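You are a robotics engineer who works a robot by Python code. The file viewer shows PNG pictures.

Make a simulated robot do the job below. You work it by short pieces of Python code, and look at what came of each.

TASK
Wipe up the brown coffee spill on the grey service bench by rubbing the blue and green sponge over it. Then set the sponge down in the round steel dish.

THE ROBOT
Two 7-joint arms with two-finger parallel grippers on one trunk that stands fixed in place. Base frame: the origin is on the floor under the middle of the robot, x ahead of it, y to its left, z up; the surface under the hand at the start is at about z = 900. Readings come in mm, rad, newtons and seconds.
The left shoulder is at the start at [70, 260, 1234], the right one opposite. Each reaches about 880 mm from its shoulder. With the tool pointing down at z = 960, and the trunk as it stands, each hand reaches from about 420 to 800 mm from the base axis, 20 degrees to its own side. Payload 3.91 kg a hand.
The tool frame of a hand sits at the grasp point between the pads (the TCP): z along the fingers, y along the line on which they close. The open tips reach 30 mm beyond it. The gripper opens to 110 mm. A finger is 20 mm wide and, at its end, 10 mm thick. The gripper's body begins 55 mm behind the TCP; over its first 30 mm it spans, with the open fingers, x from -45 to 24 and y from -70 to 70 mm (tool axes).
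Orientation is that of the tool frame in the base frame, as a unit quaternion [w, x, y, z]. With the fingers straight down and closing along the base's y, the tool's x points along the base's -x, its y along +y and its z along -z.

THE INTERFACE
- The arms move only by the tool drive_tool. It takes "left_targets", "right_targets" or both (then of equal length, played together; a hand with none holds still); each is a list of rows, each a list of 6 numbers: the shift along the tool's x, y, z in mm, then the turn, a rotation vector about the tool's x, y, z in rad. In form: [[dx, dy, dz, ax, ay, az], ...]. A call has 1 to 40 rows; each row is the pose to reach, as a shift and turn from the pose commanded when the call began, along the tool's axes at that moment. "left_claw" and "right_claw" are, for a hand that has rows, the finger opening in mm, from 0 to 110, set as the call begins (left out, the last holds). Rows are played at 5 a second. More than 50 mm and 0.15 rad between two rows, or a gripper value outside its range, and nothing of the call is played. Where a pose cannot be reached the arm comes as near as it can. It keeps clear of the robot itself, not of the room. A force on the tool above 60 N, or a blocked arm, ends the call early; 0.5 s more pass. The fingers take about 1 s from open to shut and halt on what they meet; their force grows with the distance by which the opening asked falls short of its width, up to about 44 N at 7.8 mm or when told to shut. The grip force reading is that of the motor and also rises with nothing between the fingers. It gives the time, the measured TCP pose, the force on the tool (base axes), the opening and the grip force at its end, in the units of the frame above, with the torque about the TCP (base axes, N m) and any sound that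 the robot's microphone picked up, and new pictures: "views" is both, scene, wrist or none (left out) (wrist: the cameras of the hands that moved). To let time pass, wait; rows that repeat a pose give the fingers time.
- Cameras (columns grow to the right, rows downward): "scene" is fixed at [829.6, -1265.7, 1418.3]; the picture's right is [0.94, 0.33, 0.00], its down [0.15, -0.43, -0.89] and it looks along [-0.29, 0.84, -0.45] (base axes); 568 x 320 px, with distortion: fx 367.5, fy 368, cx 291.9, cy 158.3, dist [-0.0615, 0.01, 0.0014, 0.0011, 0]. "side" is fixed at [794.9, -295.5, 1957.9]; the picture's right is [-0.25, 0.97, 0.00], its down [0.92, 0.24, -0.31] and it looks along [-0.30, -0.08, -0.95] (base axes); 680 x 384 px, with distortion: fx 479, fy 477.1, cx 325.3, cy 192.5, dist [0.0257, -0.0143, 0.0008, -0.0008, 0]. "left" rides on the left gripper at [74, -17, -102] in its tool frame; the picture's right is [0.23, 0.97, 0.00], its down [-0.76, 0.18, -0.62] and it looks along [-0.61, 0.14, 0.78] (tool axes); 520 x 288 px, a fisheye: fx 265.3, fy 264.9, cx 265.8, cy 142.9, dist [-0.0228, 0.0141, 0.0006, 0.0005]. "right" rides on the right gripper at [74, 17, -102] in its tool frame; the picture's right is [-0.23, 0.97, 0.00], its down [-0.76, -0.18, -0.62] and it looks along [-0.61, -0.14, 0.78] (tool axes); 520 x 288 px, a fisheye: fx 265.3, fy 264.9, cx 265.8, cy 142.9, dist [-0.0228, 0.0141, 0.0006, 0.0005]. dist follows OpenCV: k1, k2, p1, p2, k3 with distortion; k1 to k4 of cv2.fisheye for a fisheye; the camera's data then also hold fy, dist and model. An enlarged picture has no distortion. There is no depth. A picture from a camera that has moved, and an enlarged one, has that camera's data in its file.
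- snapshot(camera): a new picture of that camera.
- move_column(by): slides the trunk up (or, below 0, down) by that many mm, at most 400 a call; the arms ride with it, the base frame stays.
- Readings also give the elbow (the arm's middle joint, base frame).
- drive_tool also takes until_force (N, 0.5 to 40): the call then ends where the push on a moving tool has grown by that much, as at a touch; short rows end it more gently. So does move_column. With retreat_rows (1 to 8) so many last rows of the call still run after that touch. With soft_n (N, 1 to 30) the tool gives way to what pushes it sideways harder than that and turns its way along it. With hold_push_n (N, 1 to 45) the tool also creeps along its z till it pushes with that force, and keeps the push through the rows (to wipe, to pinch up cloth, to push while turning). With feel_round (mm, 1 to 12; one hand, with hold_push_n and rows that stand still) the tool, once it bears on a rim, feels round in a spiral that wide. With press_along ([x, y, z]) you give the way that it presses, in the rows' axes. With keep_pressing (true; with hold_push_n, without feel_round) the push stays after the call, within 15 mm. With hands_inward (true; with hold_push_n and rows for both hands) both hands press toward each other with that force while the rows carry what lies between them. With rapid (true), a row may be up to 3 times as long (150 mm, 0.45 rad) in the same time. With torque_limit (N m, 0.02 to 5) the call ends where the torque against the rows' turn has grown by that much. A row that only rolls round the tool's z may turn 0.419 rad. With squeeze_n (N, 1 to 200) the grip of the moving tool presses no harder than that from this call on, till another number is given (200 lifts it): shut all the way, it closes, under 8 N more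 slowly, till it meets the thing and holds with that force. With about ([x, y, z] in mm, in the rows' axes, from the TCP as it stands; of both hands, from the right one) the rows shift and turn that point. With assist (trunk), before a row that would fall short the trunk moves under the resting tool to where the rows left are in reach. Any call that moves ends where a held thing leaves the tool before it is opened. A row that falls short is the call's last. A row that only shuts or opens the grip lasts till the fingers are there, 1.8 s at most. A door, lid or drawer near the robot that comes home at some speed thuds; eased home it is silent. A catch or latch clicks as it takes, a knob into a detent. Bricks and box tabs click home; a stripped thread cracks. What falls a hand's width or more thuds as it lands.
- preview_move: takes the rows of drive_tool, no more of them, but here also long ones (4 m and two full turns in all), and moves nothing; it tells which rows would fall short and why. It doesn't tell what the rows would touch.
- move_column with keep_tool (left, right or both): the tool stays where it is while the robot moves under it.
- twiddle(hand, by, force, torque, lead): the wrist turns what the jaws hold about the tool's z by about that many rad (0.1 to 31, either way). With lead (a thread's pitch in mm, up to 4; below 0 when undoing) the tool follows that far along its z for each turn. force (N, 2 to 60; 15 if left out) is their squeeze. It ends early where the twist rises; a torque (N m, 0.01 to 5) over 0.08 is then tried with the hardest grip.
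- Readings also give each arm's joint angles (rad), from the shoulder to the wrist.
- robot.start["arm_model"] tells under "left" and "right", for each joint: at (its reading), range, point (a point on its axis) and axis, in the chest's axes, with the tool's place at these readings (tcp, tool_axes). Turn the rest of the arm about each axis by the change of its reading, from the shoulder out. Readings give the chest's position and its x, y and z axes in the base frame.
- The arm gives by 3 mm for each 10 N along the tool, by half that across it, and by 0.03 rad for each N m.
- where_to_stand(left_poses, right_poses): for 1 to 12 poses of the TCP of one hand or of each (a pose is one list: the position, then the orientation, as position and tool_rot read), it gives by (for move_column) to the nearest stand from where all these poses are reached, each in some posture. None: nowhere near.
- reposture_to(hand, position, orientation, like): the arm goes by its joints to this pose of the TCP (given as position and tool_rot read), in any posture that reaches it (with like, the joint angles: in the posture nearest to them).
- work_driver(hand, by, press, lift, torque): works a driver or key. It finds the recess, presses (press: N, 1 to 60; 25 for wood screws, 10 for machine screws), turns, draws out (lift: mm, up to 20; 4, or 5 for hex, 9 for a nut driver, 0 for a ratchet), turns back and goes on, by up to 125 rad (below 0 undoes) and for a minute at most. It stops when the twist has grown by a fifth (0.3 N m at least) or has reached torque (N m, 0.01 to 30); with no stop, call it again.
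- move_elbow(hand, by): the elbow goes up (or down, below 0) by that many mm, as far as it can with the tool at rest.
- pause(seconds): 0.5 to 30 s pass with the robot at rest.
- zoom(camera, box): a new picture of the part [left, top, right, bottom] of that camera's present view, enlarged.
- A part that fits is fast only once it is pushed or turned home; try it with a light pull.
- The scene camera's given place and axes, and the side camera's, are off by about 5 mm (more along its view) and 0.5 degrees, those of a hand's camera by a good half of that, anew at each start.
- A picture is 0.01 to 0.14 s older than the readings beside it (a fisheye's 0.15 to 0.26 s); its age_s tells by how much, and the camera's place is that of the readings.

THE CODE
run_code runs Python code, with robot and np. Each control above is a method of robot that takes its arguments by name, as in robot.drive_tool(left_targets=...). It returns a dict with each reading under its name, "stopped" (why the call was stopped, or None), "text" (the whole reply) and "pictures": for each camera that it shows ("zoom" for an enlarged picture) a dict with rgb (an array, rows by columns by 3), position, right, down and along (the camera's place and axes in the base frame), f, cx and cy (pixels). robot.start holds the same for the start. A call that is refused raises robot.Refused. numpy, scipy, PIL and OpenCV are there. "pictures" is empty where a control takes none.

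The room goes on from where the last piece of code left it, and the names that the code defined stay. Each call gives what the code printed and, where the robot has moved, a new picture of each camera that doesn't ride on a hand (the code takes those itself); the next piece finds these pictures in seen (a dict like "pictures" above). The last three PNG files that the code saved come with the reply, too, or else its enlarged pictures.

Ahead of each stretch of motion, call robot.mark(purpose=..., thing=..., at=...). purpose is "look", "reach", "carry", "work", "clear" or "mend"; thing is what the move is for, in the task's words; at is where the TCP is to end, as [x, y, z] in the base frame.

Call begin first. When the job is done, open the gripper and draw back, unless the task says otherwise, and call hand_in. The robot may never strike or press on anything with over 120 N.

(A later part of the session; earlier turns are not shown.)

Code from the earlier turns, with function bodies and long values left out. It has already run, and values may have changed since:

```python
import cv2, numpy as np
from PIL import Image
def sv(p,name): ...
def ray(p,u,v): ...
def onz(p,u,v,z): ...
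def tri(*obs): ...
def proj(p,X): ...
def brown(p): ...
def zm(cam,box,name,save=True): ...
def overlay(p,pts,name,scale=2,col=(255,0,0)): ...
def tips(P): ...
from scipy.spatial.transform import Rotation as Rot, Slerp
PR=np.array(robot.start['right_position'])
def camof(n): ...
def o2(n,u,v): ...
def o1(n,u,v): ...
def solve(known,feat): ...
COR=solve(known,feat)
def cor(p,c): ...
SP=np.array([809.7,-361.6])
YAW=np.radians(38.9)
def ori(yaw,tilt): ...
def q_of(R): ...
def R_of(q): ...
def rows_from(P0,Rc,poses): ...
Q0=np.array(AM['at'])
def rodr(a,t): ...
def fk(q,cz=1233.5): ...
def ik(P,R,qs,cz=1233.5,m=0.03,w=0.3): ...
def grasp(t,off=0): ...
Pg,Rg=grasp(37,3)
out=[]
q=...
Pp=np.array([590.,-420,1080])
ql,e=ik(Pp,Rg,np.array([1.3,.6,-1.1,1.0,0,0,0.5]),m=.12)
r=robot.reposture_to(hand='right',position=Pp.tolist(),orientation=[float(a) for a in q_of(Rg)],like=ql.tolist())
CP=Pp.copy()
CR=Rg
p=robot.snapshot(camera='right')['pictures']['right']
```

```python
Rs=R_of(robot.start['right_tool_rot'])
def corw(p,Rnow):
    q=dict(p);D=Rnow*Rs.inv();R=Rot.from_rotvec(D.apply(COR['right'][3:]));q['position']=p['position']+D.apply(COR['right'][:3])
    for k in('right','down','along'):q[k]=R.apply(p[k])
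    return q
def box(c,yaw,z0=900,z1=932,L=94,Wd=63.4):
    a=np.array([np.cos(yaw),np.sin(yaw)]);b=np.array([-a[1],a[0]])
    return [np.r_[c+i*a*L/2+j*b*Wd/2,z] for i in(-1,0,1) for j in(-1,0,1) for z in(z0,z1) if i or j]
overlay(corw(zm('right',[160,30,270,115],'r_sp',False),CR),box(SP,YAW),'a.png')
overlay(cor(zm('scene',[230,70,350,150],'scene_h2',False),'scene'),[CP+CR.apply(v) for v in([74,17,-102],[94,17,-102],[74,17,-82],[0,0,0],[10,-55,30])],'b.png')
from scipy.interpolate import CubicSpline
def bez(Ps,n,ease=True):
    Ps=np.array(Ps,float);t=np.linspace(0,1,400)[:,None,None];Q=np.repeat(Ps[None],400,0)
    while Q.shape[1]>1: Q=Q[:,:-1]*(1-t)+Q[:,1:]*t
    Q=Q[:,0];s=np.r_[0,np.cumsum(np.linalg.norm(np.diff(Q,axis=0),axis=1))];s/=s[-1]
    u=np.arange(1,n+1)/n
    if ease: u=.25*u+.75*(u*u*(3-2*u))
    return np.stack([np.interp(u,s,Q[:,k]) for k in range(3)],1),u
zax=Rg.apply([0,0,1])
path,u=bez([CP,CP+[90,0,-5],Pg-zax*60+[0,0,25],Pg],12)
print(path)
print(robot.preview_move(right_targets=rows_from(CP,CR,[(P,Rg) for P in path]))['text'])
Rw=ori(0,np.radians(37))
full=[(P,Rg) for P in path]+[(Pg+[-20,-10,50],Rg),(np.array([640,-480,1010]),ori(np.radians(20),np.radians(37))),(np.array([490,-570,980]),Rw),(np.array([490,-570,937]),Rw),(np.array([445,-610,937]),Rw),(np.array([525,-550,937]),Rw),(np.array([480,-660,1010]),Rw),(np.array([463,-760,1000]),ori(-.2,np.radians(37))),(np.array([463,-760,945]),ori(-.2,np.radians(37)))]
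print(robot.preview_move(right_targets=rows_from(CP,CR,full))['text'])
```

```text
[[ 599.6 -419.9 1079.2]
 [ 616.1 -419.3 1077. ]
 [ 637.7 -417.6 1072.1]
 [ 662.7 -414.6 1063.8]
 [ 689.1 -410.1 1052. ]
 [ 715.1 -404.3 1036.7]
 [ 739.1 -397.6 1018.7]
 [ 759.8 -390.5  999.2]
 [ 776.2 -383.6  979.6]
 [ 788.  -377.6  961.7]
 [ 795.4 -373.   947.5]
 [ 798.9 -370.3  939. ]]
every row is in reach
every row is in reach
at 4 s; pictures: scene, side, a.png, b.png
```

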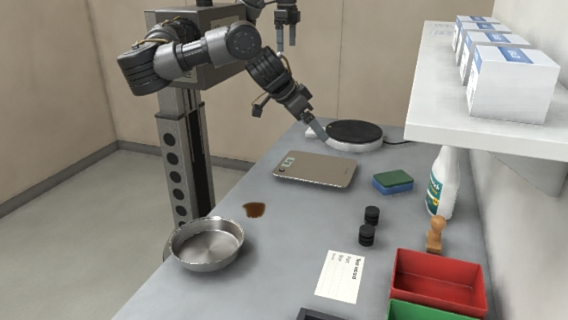

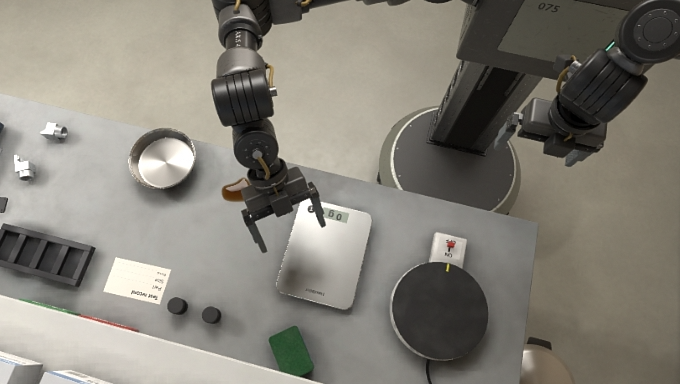

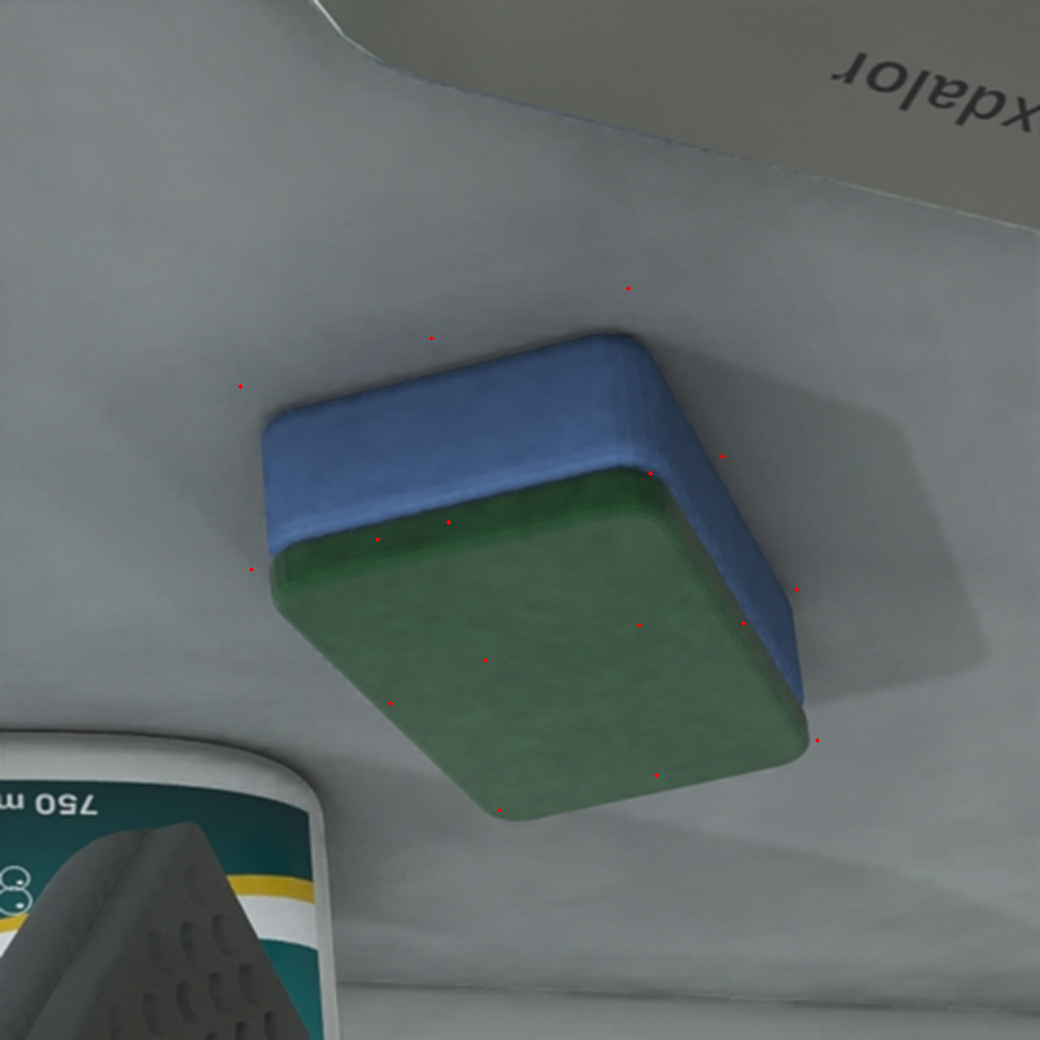

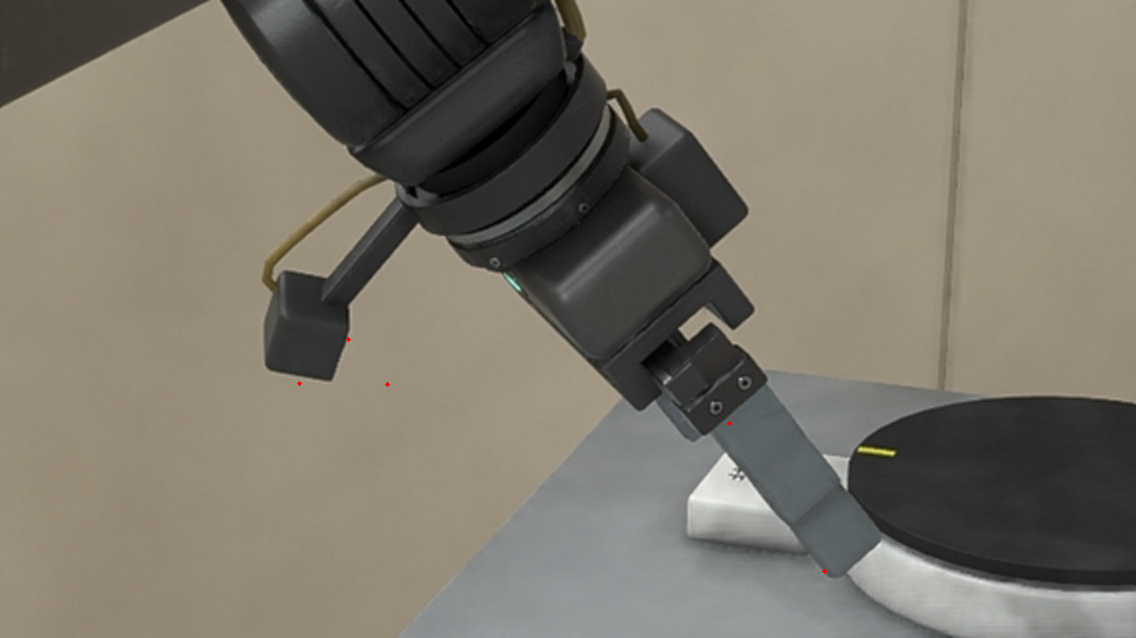

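```python
def show(r):
    print('stopped',r['stopped'],'t',r['clock'])
    for k in('position','tool_rot','contact_force','wrist_torque','width','grasp_force','joint angles','elbow'):print(' ',k,r['right_'+k])
    print('  chest',r['chest position'])
def drive(poses,**kw):
    global CP,CR
    r=robot.drive_tool(right_targets=rows_from(CP,CR,poses),**kw)
    if r['stopped'] is None and 'hold_push_n' not in kw: CP,CR=np.array(poses[-1][0],float),poses[-1][1]
    else: CP,CR=np.array(r['right_position']),R_of(r['right_tool_rot'])
    show(r);return r
robot.mark(purpose='reach',thing='blue and green sponge',at=[float(a) for a in Pg])
r=drive([(P,Rg) for P in path],right_claw=92,views='wrist')
sv(r['pictures']['right'],'w.png')
overlay(zm('scene',[330,140,440,205],'scene_g',False),[],'a.png')
overlay(zm('side',[230,300,350,384],'side_g',False),[],'b.png',1)
```

```text
stopped None t 7.0
  position [798.4, -369.4, 938.7]
  tool_rot [0.3, -0.315, 0.894, 0.107]
  contact_force [0.1, -0.1, -1.4]
  wrist_torque [-0.05, 0.0, -0.02]
  width 91.9
  grasp_force 0.1
  joint angles [1.457, 0.328, -2.108, 0.229, -0.55, 0.813, 1.386]
  elbow [433.8, -354.8, 1176.1]
  chest [0.3, -0.2, 1234.1]
at 7 s; pictures: scene, side, w.png, a.png, b.png
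```

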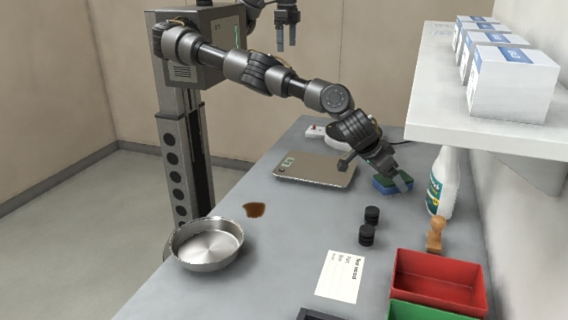

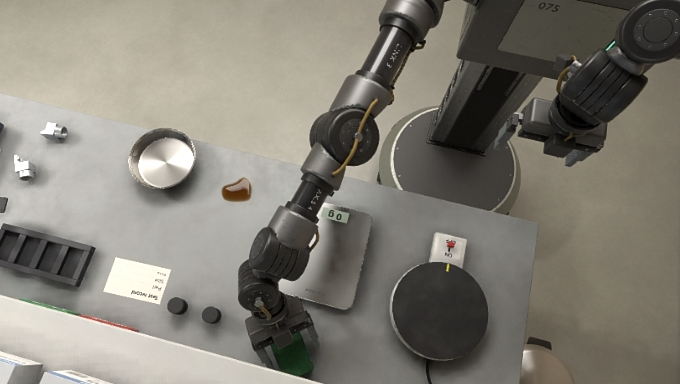

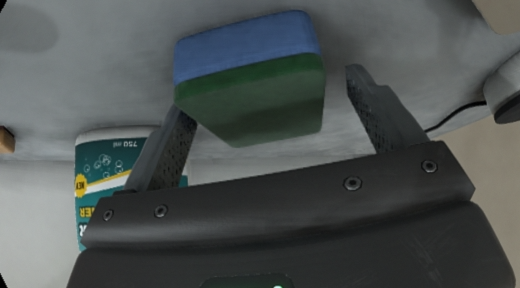

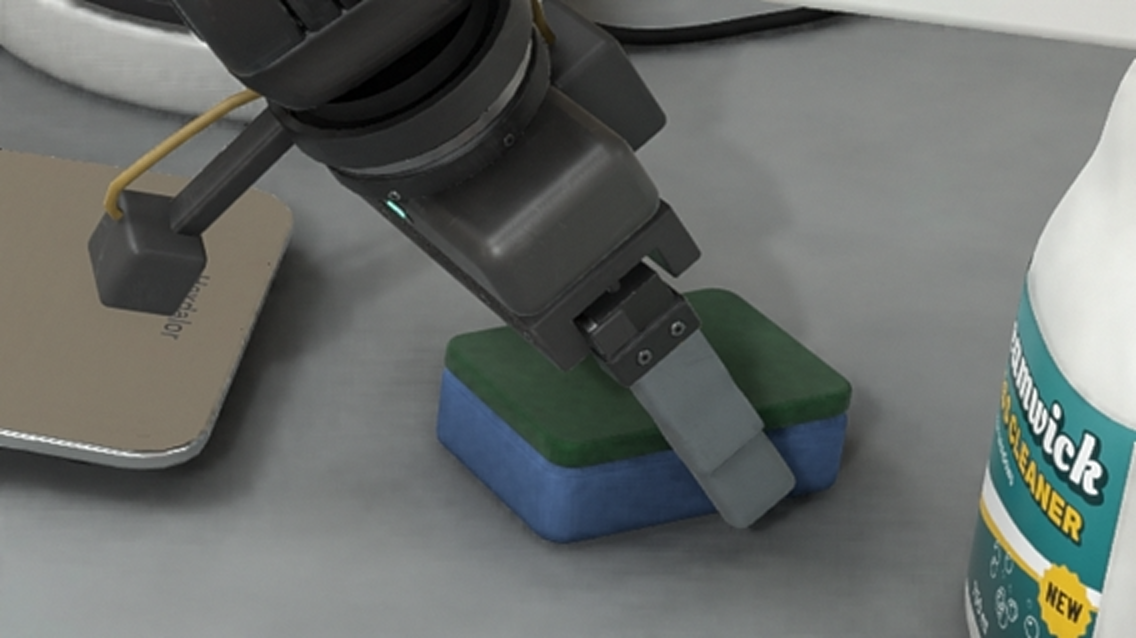

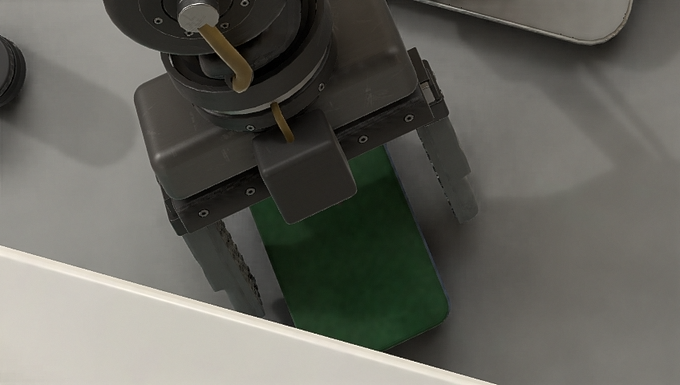

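```python
r=drive([(Pg,Rg)],right_claw=0,squeeze_n=25,views='wrist')
sv(r['pictures']['right'],'w.png');WG=r['pictures']['right']
overlay(zm('scene',[330,140,440,205],'scene_g',False),[],'a.png')
```

```text
stopped None t 11.1
  position [798.8, -369.3, 940.8]
  tool_rot [0.302, -0.316, 0.893, 0.105]
  contact_force [-0.2, -0.3, 4.2]
  wrist_torque [0.05, -0.05, 0.01]
  width 24.2
  grasp_force 16.1
  joint angles [1.459, 0.33, -2.094, 0.232, -0.562, 0.803, 1.367]
  elbow [432.0, -358.4, 1175.0]
  chest [-0.1, -0.2, 1233.5]
at 11 s; pictures: scene, side, w.png, a.png
```

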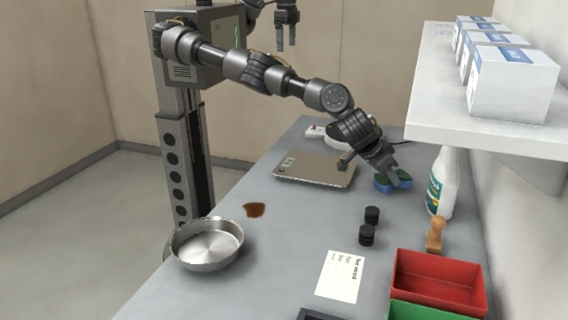

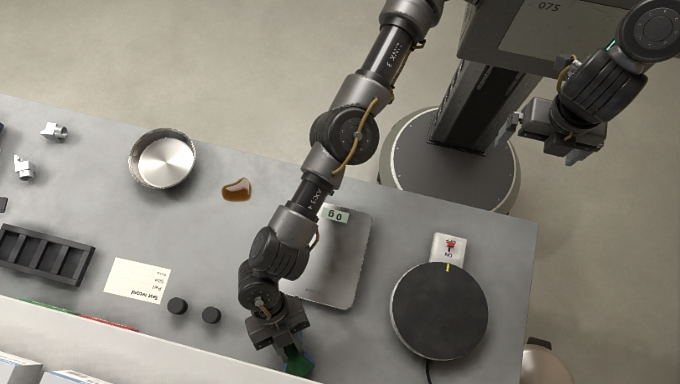

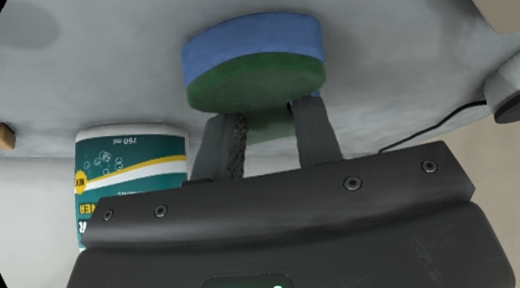

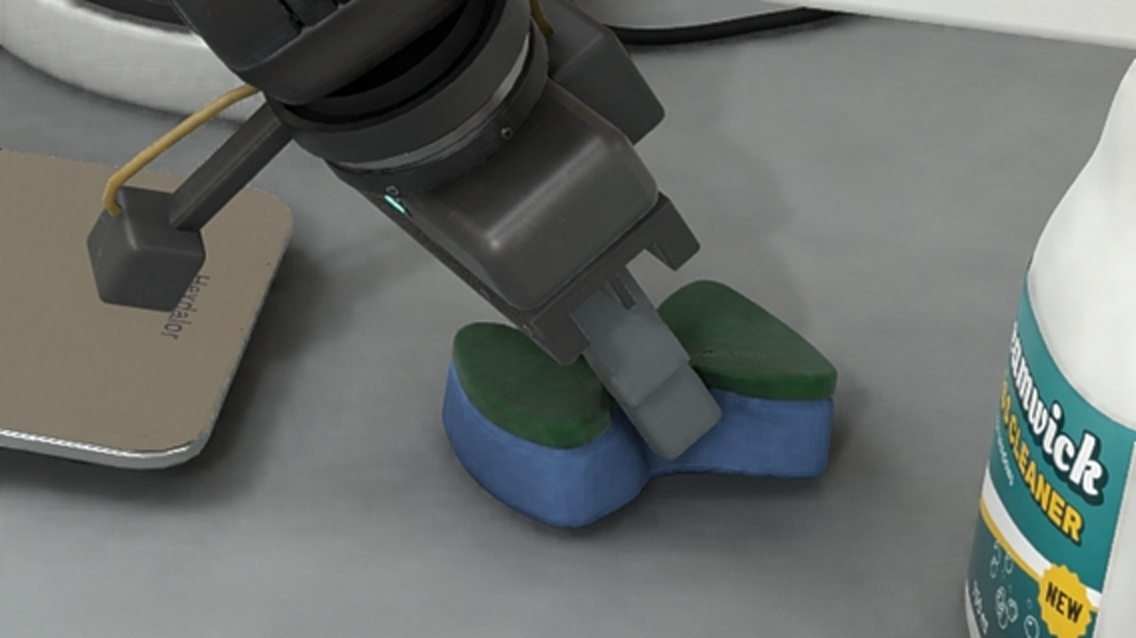

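```python
TILT=np.radians(37)
Pw=np.array([482.,-535,945])
path,u=bez([CP,CP+[-15,-10,95],Pw+[40,15,90],Pw],16)
def sm(x): x=np.clip(x,0,1);return x*x*(3-2*x)
poses=[(P,ori(YAW*(1-sm((s-.05)/.85)),TILT)) for P,s in zip(path,u)]
print(path)
pv=robot.preview_move(right_targets=rows_from(CP,CR,poses))['text'];print(pv)
if 'every row' in pv:
    robot.mark(purpose='carry',thing='blue and green sponge',at=Pw.tolist())
    r=drive(poses,right_claw=31,views='wrist')
    sv(r['pictures']['right'],'w.png')
    overlay(zm('scene',[200,165,310,235],'scene_g',False),[],'a.png')
    overlay(zm('side',[180,140,310,230],'side_g',False),[],'b.png',1)
```

```text
[[ 796.6 -371.7  948.3]
 [ 789.5 -375.8  961.9]
 [ 776.  -383.3  976.3]
 [ 756.4 -394.   989. ]
 [ 732.2 -407.   998.9]
 [ 704.8 -421.7 1005.9]
 [ 675.3 -437.4 1010.1]
 [ 644.7 -453.5 1011.4]
 [ 614.1 -469.5 1009.9]
 [ 584.5 -484.8 1005.7]
 [ 556.8 -499.   998.9]
 [ 532.  -511.5  989.5]
 [ 511.4 -521.6  978. ]
 [ 496.1 -528.9  965.3]
 [ 486.5 -533.2  953.4]
 [ 482.  -535.   945. ]]
every row is in reach
stopped None t 14.6
  position [481.9, -536.1, 944.7]
  tool_rot [0.32, 0.0, 0.948, 0.001]
  contact_force [-0.9, 0.9, 0.4]
  wrist_torque [0.0, -0.02, 0.0]
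  width 33.0
  grasp_force 8.2
  joint angles [1.325, 1.527, -1.599, 1.988, -0.702, -0.36, 1.862]
  elbow [117.0, -635.8, 1219.1]
  chest [-0.0, -2.2, 1231.7]
at 15 s; pictures: scene, side, w.png, a.png, b.png
```

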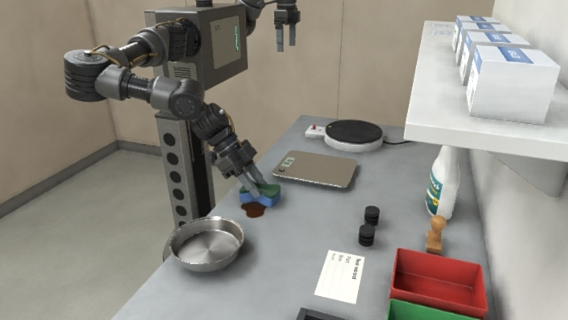

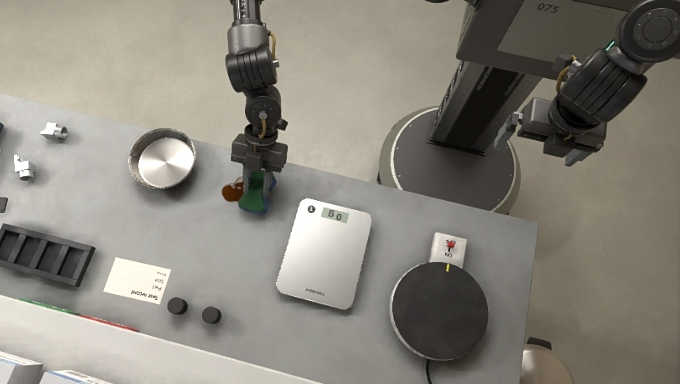

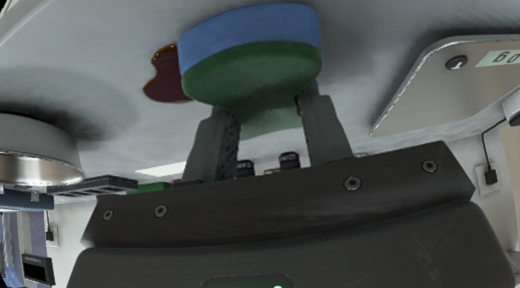

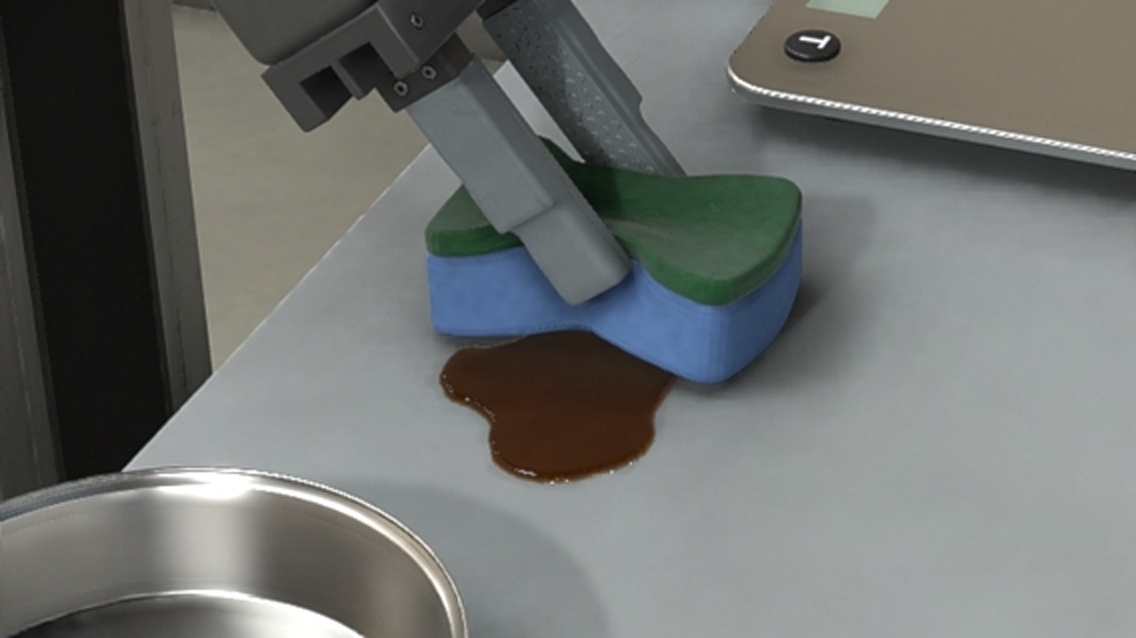

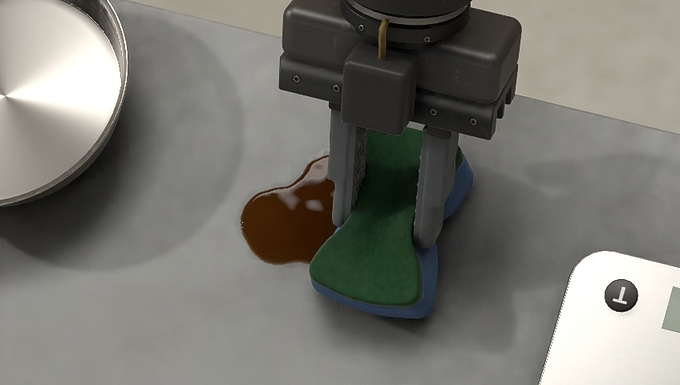

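```python
Rw=ori(0,TILT)
def strokes(pts,n):
    out=[]
    for a,b in zip(pts[:-1],pts[1:]):
        for k in range(1,n+1):
            s=(1-np.cos(np.pi*k/n))/2;out.append(np.array(a)*(1-s)+np.array(b)*s)
    return out
xy=[CP[:2]]+strokes([CP[:2],[484,-622],[480,-545],[486,-622],[482,-532]],8)
poses=[(np.r_[p,CP[2]],Rw) for p in xy]
pv=robot.preview_move(right_targets=rows_from(CP,CR,poses))['text'];print(pv)
if 'every row' in pv:
    robot.mark(purpose='work',thing='brown coffee spill',at=[482,-532,939])
    r=drive(poses,hold_push_n=5,press_along=[float(a) for a in CR.inv().apply([0,0,-1])],views='wrist')
    print(r['text'])
    sv(r['pictures']['right'],'w.png')
    overlay(zm('scene',[200,165,310,235],'scene_g',False),[],'a.png')
    overlay(zm('side',[180,140,310,230],'side_g',False),[],'b.png',2)
```

```text
every row is in reach
stopped None t 21.6
  position [480.9, -535.0, 937.9]
  tool_rot [0.318, 0.001, 0.948, -0.003]
  contact_force [-0.5, -2.7, 4.8]
  wrist_torque [-0.11, -0.02, -0.01]
  width 32.5
  grasp_force 9.5
  joint angles [1.211, 1.518, -1.503, 1.981, -0.688, -0.377, 1.854]
  elbow [116.6, -639.3, 1216.2]
  chest [-0.5, -2.0, 1231.7]
clock: 21.6
left_position: [384.8, -34.4, 1218.2]
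left_tool_rot: [0.001, 0.001, 1.0, 0.0]
left_contact_force: [-0.1, 0.0, 0.1]
left_wrist_torque: [-0.03, 0.0, -0.01]
left_width: 110.0
left_grasp_force: 0.1
left_joint angles: [2.602, -0.08, -2.0, 1.826, -0.738, 0.862, -2.655]
left_elbow: [275.1, 202.0, 1544.8]
right_position: [480.9, -535.0, 937.9]
right_tool_rot: [0.318, 0.001, 0.948, -0.003]
right_contact_force: [-0.5, -2.7, 4.8]
right_wrist_torque: [-0.11, -0.02, -0.01]
right_width: 32.5
right_grasp_force: 9.5
right_joint angles: [1.211, 1.518, -1.503, 1.981, -0.688, -0.377, 1.854]
right_elbow: [116.6, -639.3, 1216.2]
right joints allow a turn about the tool's z of: [1.047, -4.712]
trunk travel left (down, up): [-744.0, 196.0]
chest position: [-0.5, -2.0, 1231.7]
chest axes: [[1.0, 0.0, 0.0004], [0.0, 1.0, 0.0002], [-0.0004, -0.0002, 1.0]]
at 22 s; pictures: scene, side, w.png, a.png, b.png
```

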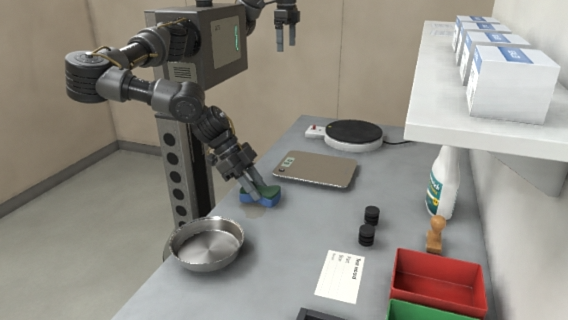

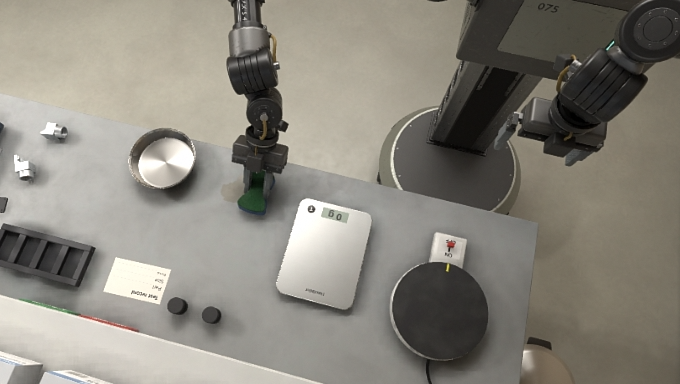

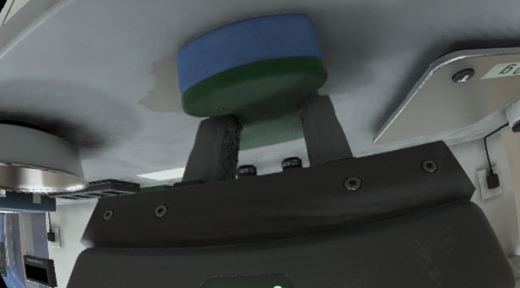

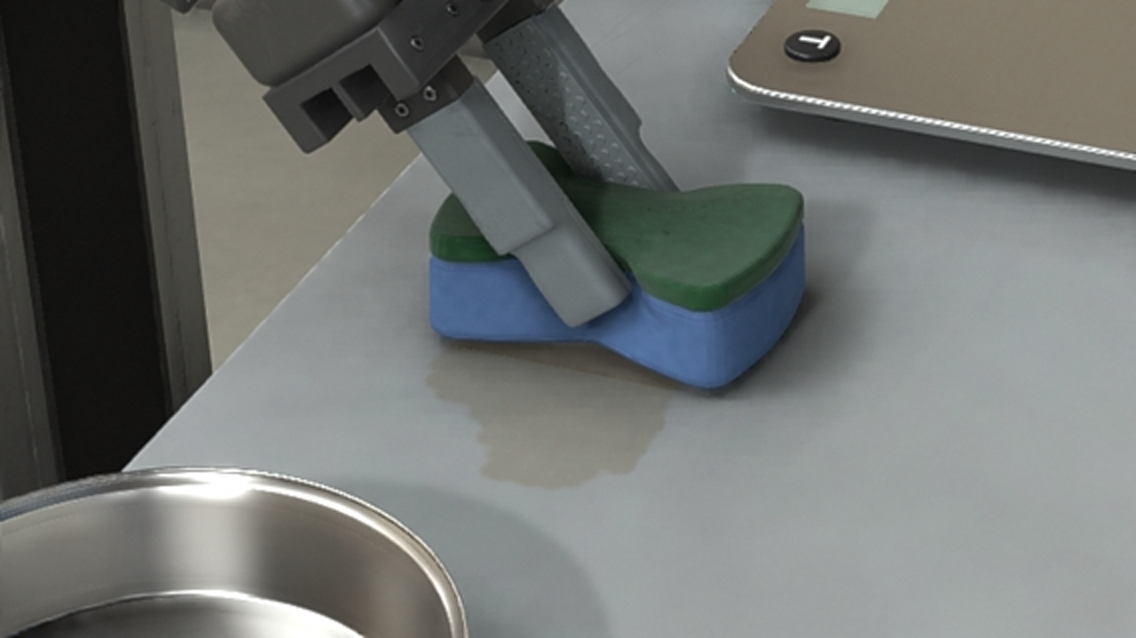

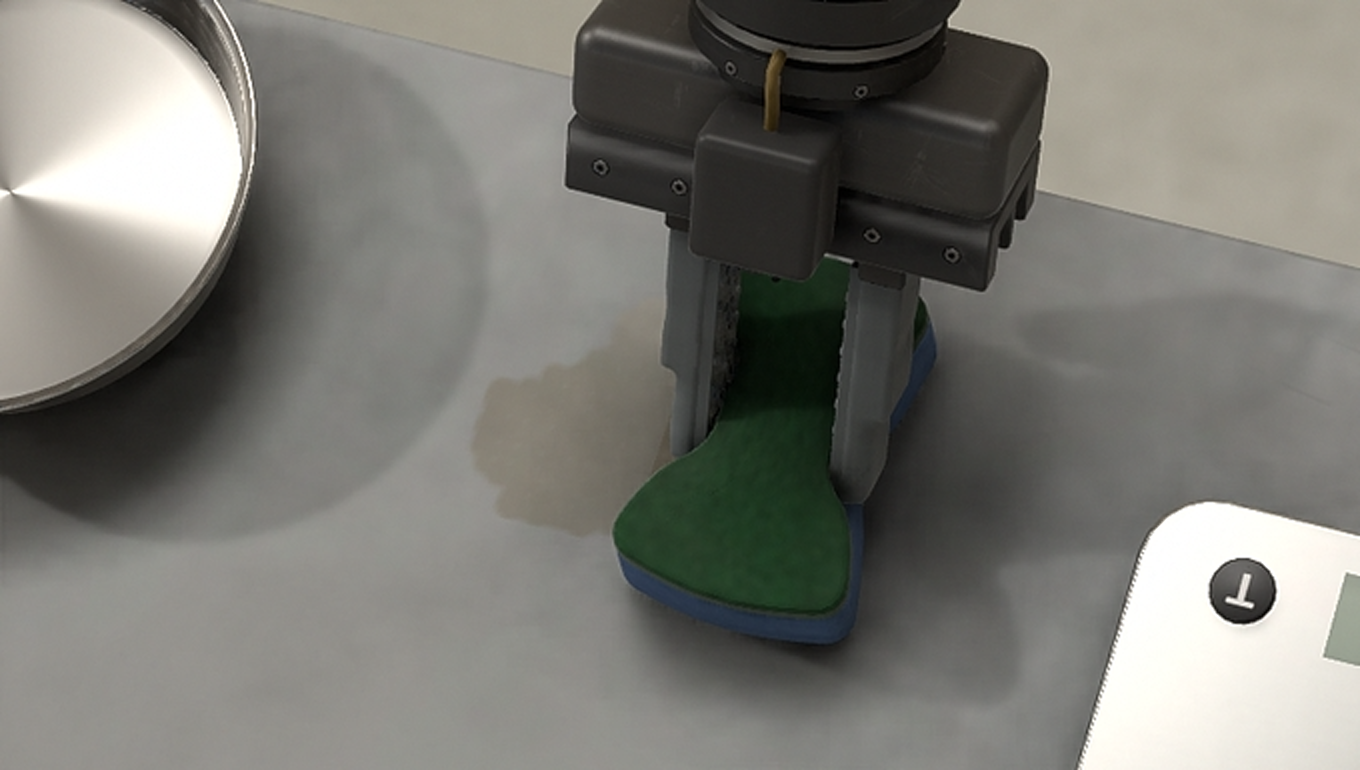

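```python
xy=strokes([CP[:2],[484,-632],[478,-515],[486,-632],[480,-515],[484,-632],[482,-502]],6)
poses=[(np.r_[p,CP[2]],Rw) for p in xy]
pv=robot.preview_move(right_targets=rows_from(CP,CR,poses))['text'];print(pv)
if 'every row' in pv:
    robot.mark(purpose='work',thing='brown coffee spill',at=[482,-502,937])
    r=drive(poses,hold_push_n=6,press_along=[float(a) for a in CR.inv().apply([0,0,-1])],views='wrist')
    sv(r['pictures']['right'],'w.png')
    overlay(zm('scene',[200,165,310,235],'scene_g',False),[],'a.png')
    overlay(zm('side',[180,140,310,230],'side_g',False),[],'b.png',2)
```

```text
every row is in reach
stopped None t 29.4
  position [483.2, -501.7, 937.0]
  tool_rot [0.319, -0.001, 0.948, -0.001]
  contact_force [-0.3, -2.6, 5.9]
  wrist_torque [-0.1, -0.03, -0.08]
  width 32.5
  grasp_force 10.2
  joint angles [1.042, 1.475, -1.306, 2.054, -0.752, -0.461, 1.929]
  elbow [129.5, -635.1, 1205.5]
  chest [-0.4, -1.2, 1232.0]
at 29 s; pictures: scene, side, w.png, a.png, b.png
```

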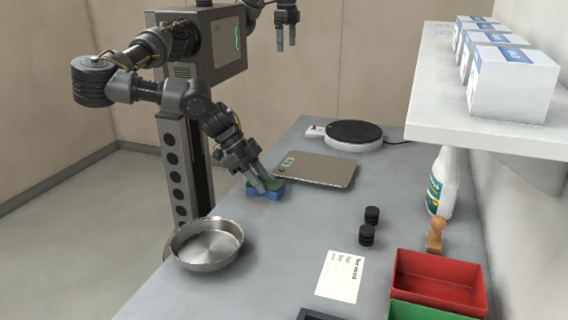

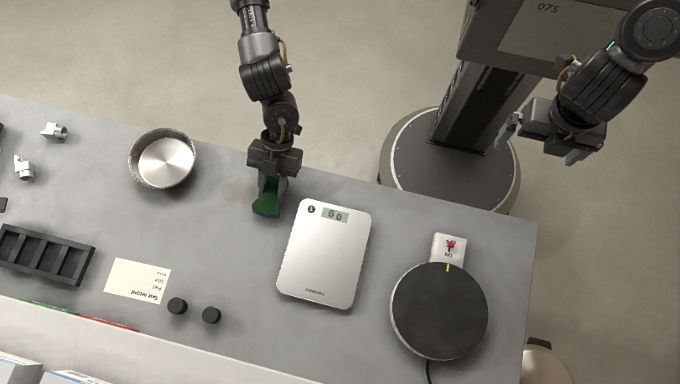

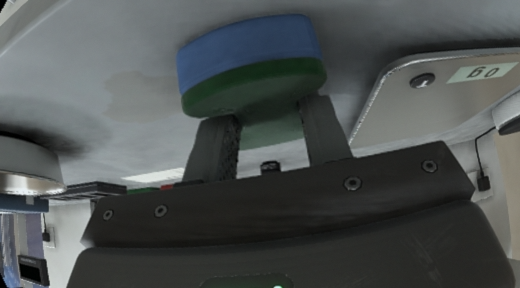

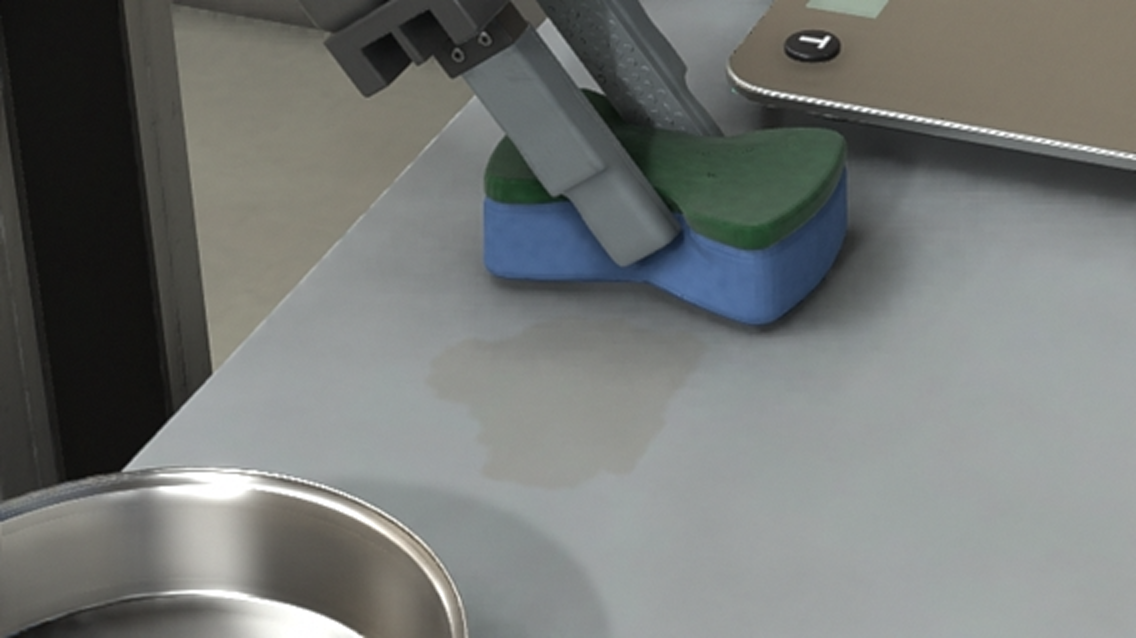

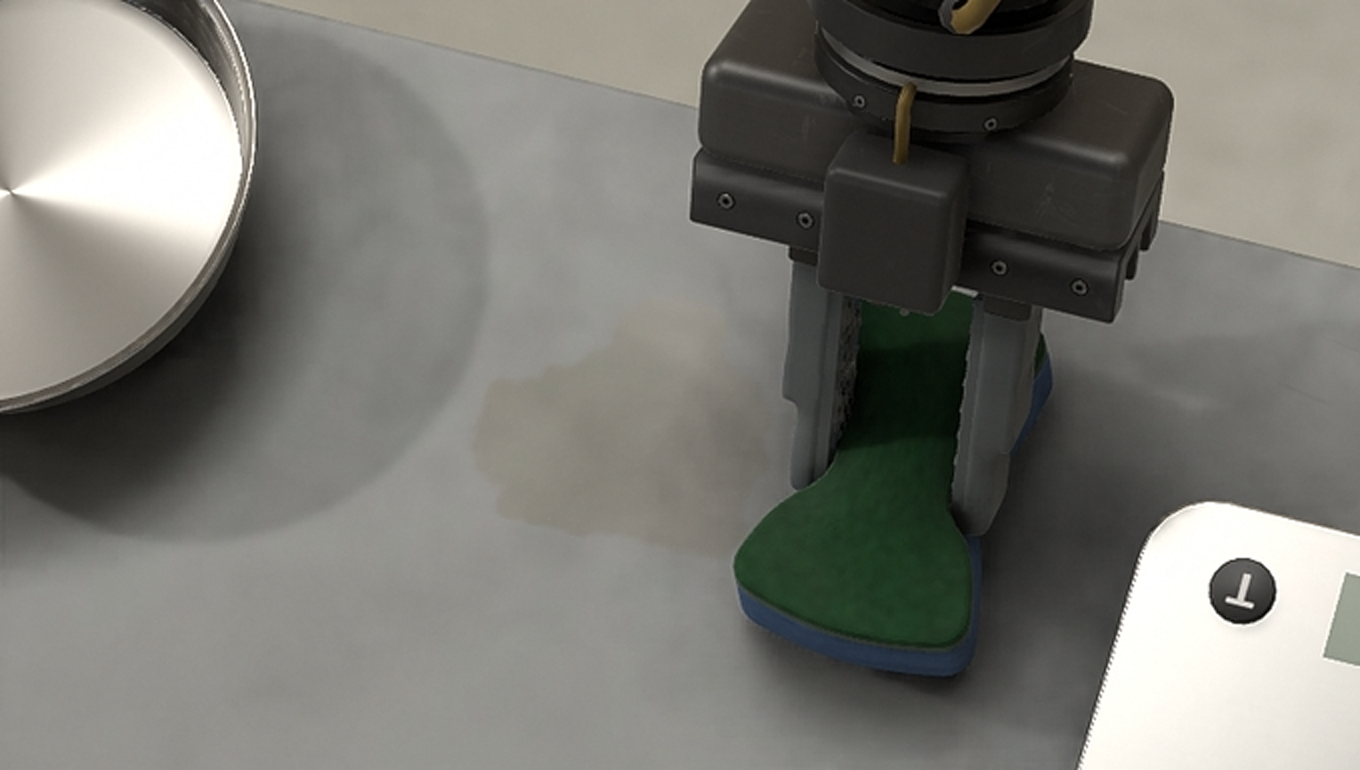

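```python
def topview(p,x0=430,x1=570,y0=-680,y1=-490,s=4):
    xs,ys=np.meshgrid(np.arange(x0,x1,1/s),np.arange(y0,y1,1/s),indexing='ij')
    uv=proj(p,np.c_[xs.ravel(),ys.ravel(),np.full(xs.size,900.)]).reshape(xs.shape+(2,)).astype(np.float32)
    return cv2.remap(p['rgb'],uv[...,0],uv[...,1],cv2.INTER_LINEAR).astype(float),xs,ys
def tint(name='t.png'):
    ims=[]
    for cam,bx in (('scene',[200,165,310,235]),('side',[180,140,310,230])):
        p=cor(zm(cam,bx,cam+'_t',False),cam);im,xs,ys=topview(p)
        ins=(abs(xs-505)<12)&(abs(ys+595)<14);out=((abs(xs-545)<8)|(abs(xs-460)<8))&(abs(ys+607)<12)
        a,b=im[ins].mean(0),im[out].mean(0);print(cam,a,b,'tint %.4f'%(np.log(a[0]/a[2])-np.log(b[0]/b[2])))
        t=cv2.GaussianBlur(np.log((im[...,0]+1)/(im[...,2]+1)),(0,0),3)-np.log(b[0]/b[2])
        ims.append(np.hstack([im,np.repeat(np.clip(100+t*2000,0,255)[...,None],3,2)]))
    Image.fromarray(np.vstack(ims).astype(np.uint8)).save(name)
tint()
```

```text
scene [148.3 150.2 145.5] [155.  159.8 159.9] tint 0.0508
side [138.4 134.9 125.7] [148.1 147.  142.1] tint 0.0546
at 29 s; pictures: t.png
```

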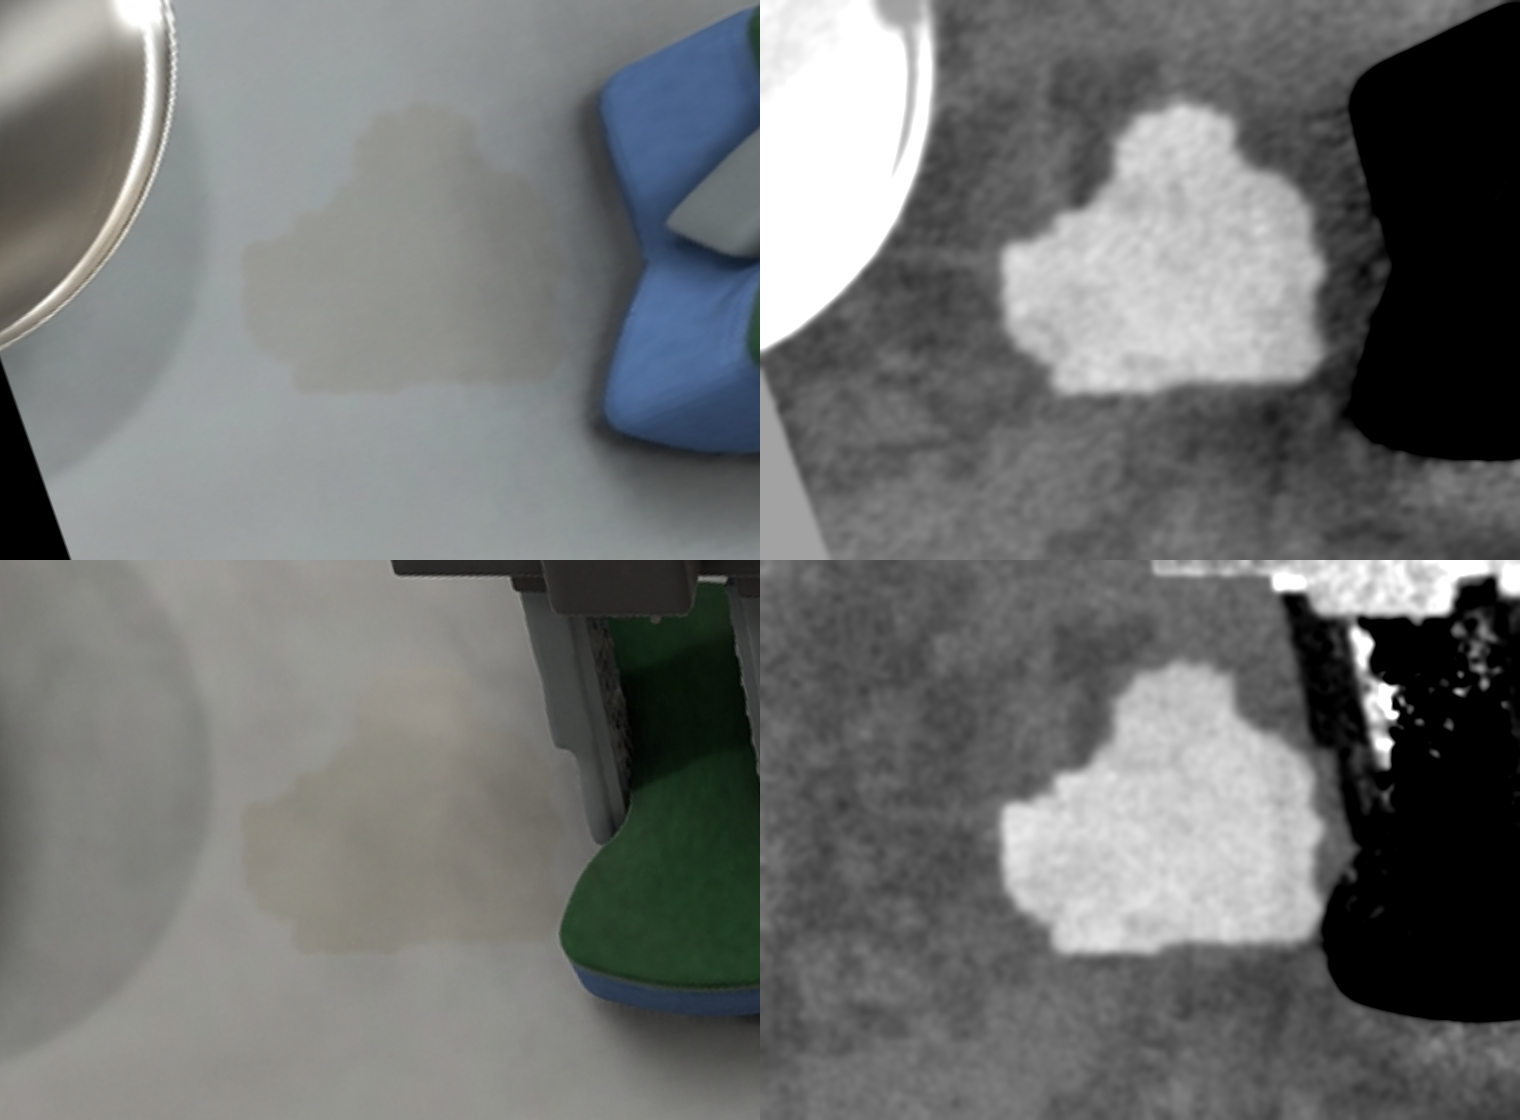

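```python
xy=strokes([CP[:2],[484,-630],[478,-528],[486,-630],[480,-528],[484,-630],[478,-528],[484,-630],[482,-505]],5)
poses=[(np.r_[p,CP[2]],Rw) for p in xy]
pv=robot.preview_move(right_targets=rows_from(CP,CR,poses))['text'];print(pv)
if 'every row' in pv:
    robot.mark(purpose='work',thing='brown coffee spill',at=[482,-505,936])
    r=drive(poses,hold_push_n=7.5,press_along=[float(a) for a in CR.inv().apply([0,0,-1])],views='wrist')
    sv(r['pictures']['right'],'w.png')
    overlay(zm('scene',[200,165,310,235],'scene_g',False),[],'a.png')
    tint()
```

```text
every row is in reach
stopped None t 37.9
  position [480.8, -505.0, 936.9]
  tool_rot [0.318, 0.001, 0.948, -0.001]
  contact_force [1.0, -3.0, 6.4]
  wrist_torque [-0.15, -0.05, -0.06]
  width 32.4
  grasp_force 10.1
  joint angles [0.862, 1.477, -1.114, 2.047, -0.764, -0.454, 1.916]
  elbow [127.7, -632.7, 1201.1]
  chest [-0.5, -0.9, 1232.0]
scene [151.1 154.6 153.5] [154.9 159.8 160. ] tint 0.0164
side [140.9 139.  132.8] [148.  146.7 141.9] tint 0.0176
at 38 s; pictures: scene, side, w.png, a.png, t.png
```

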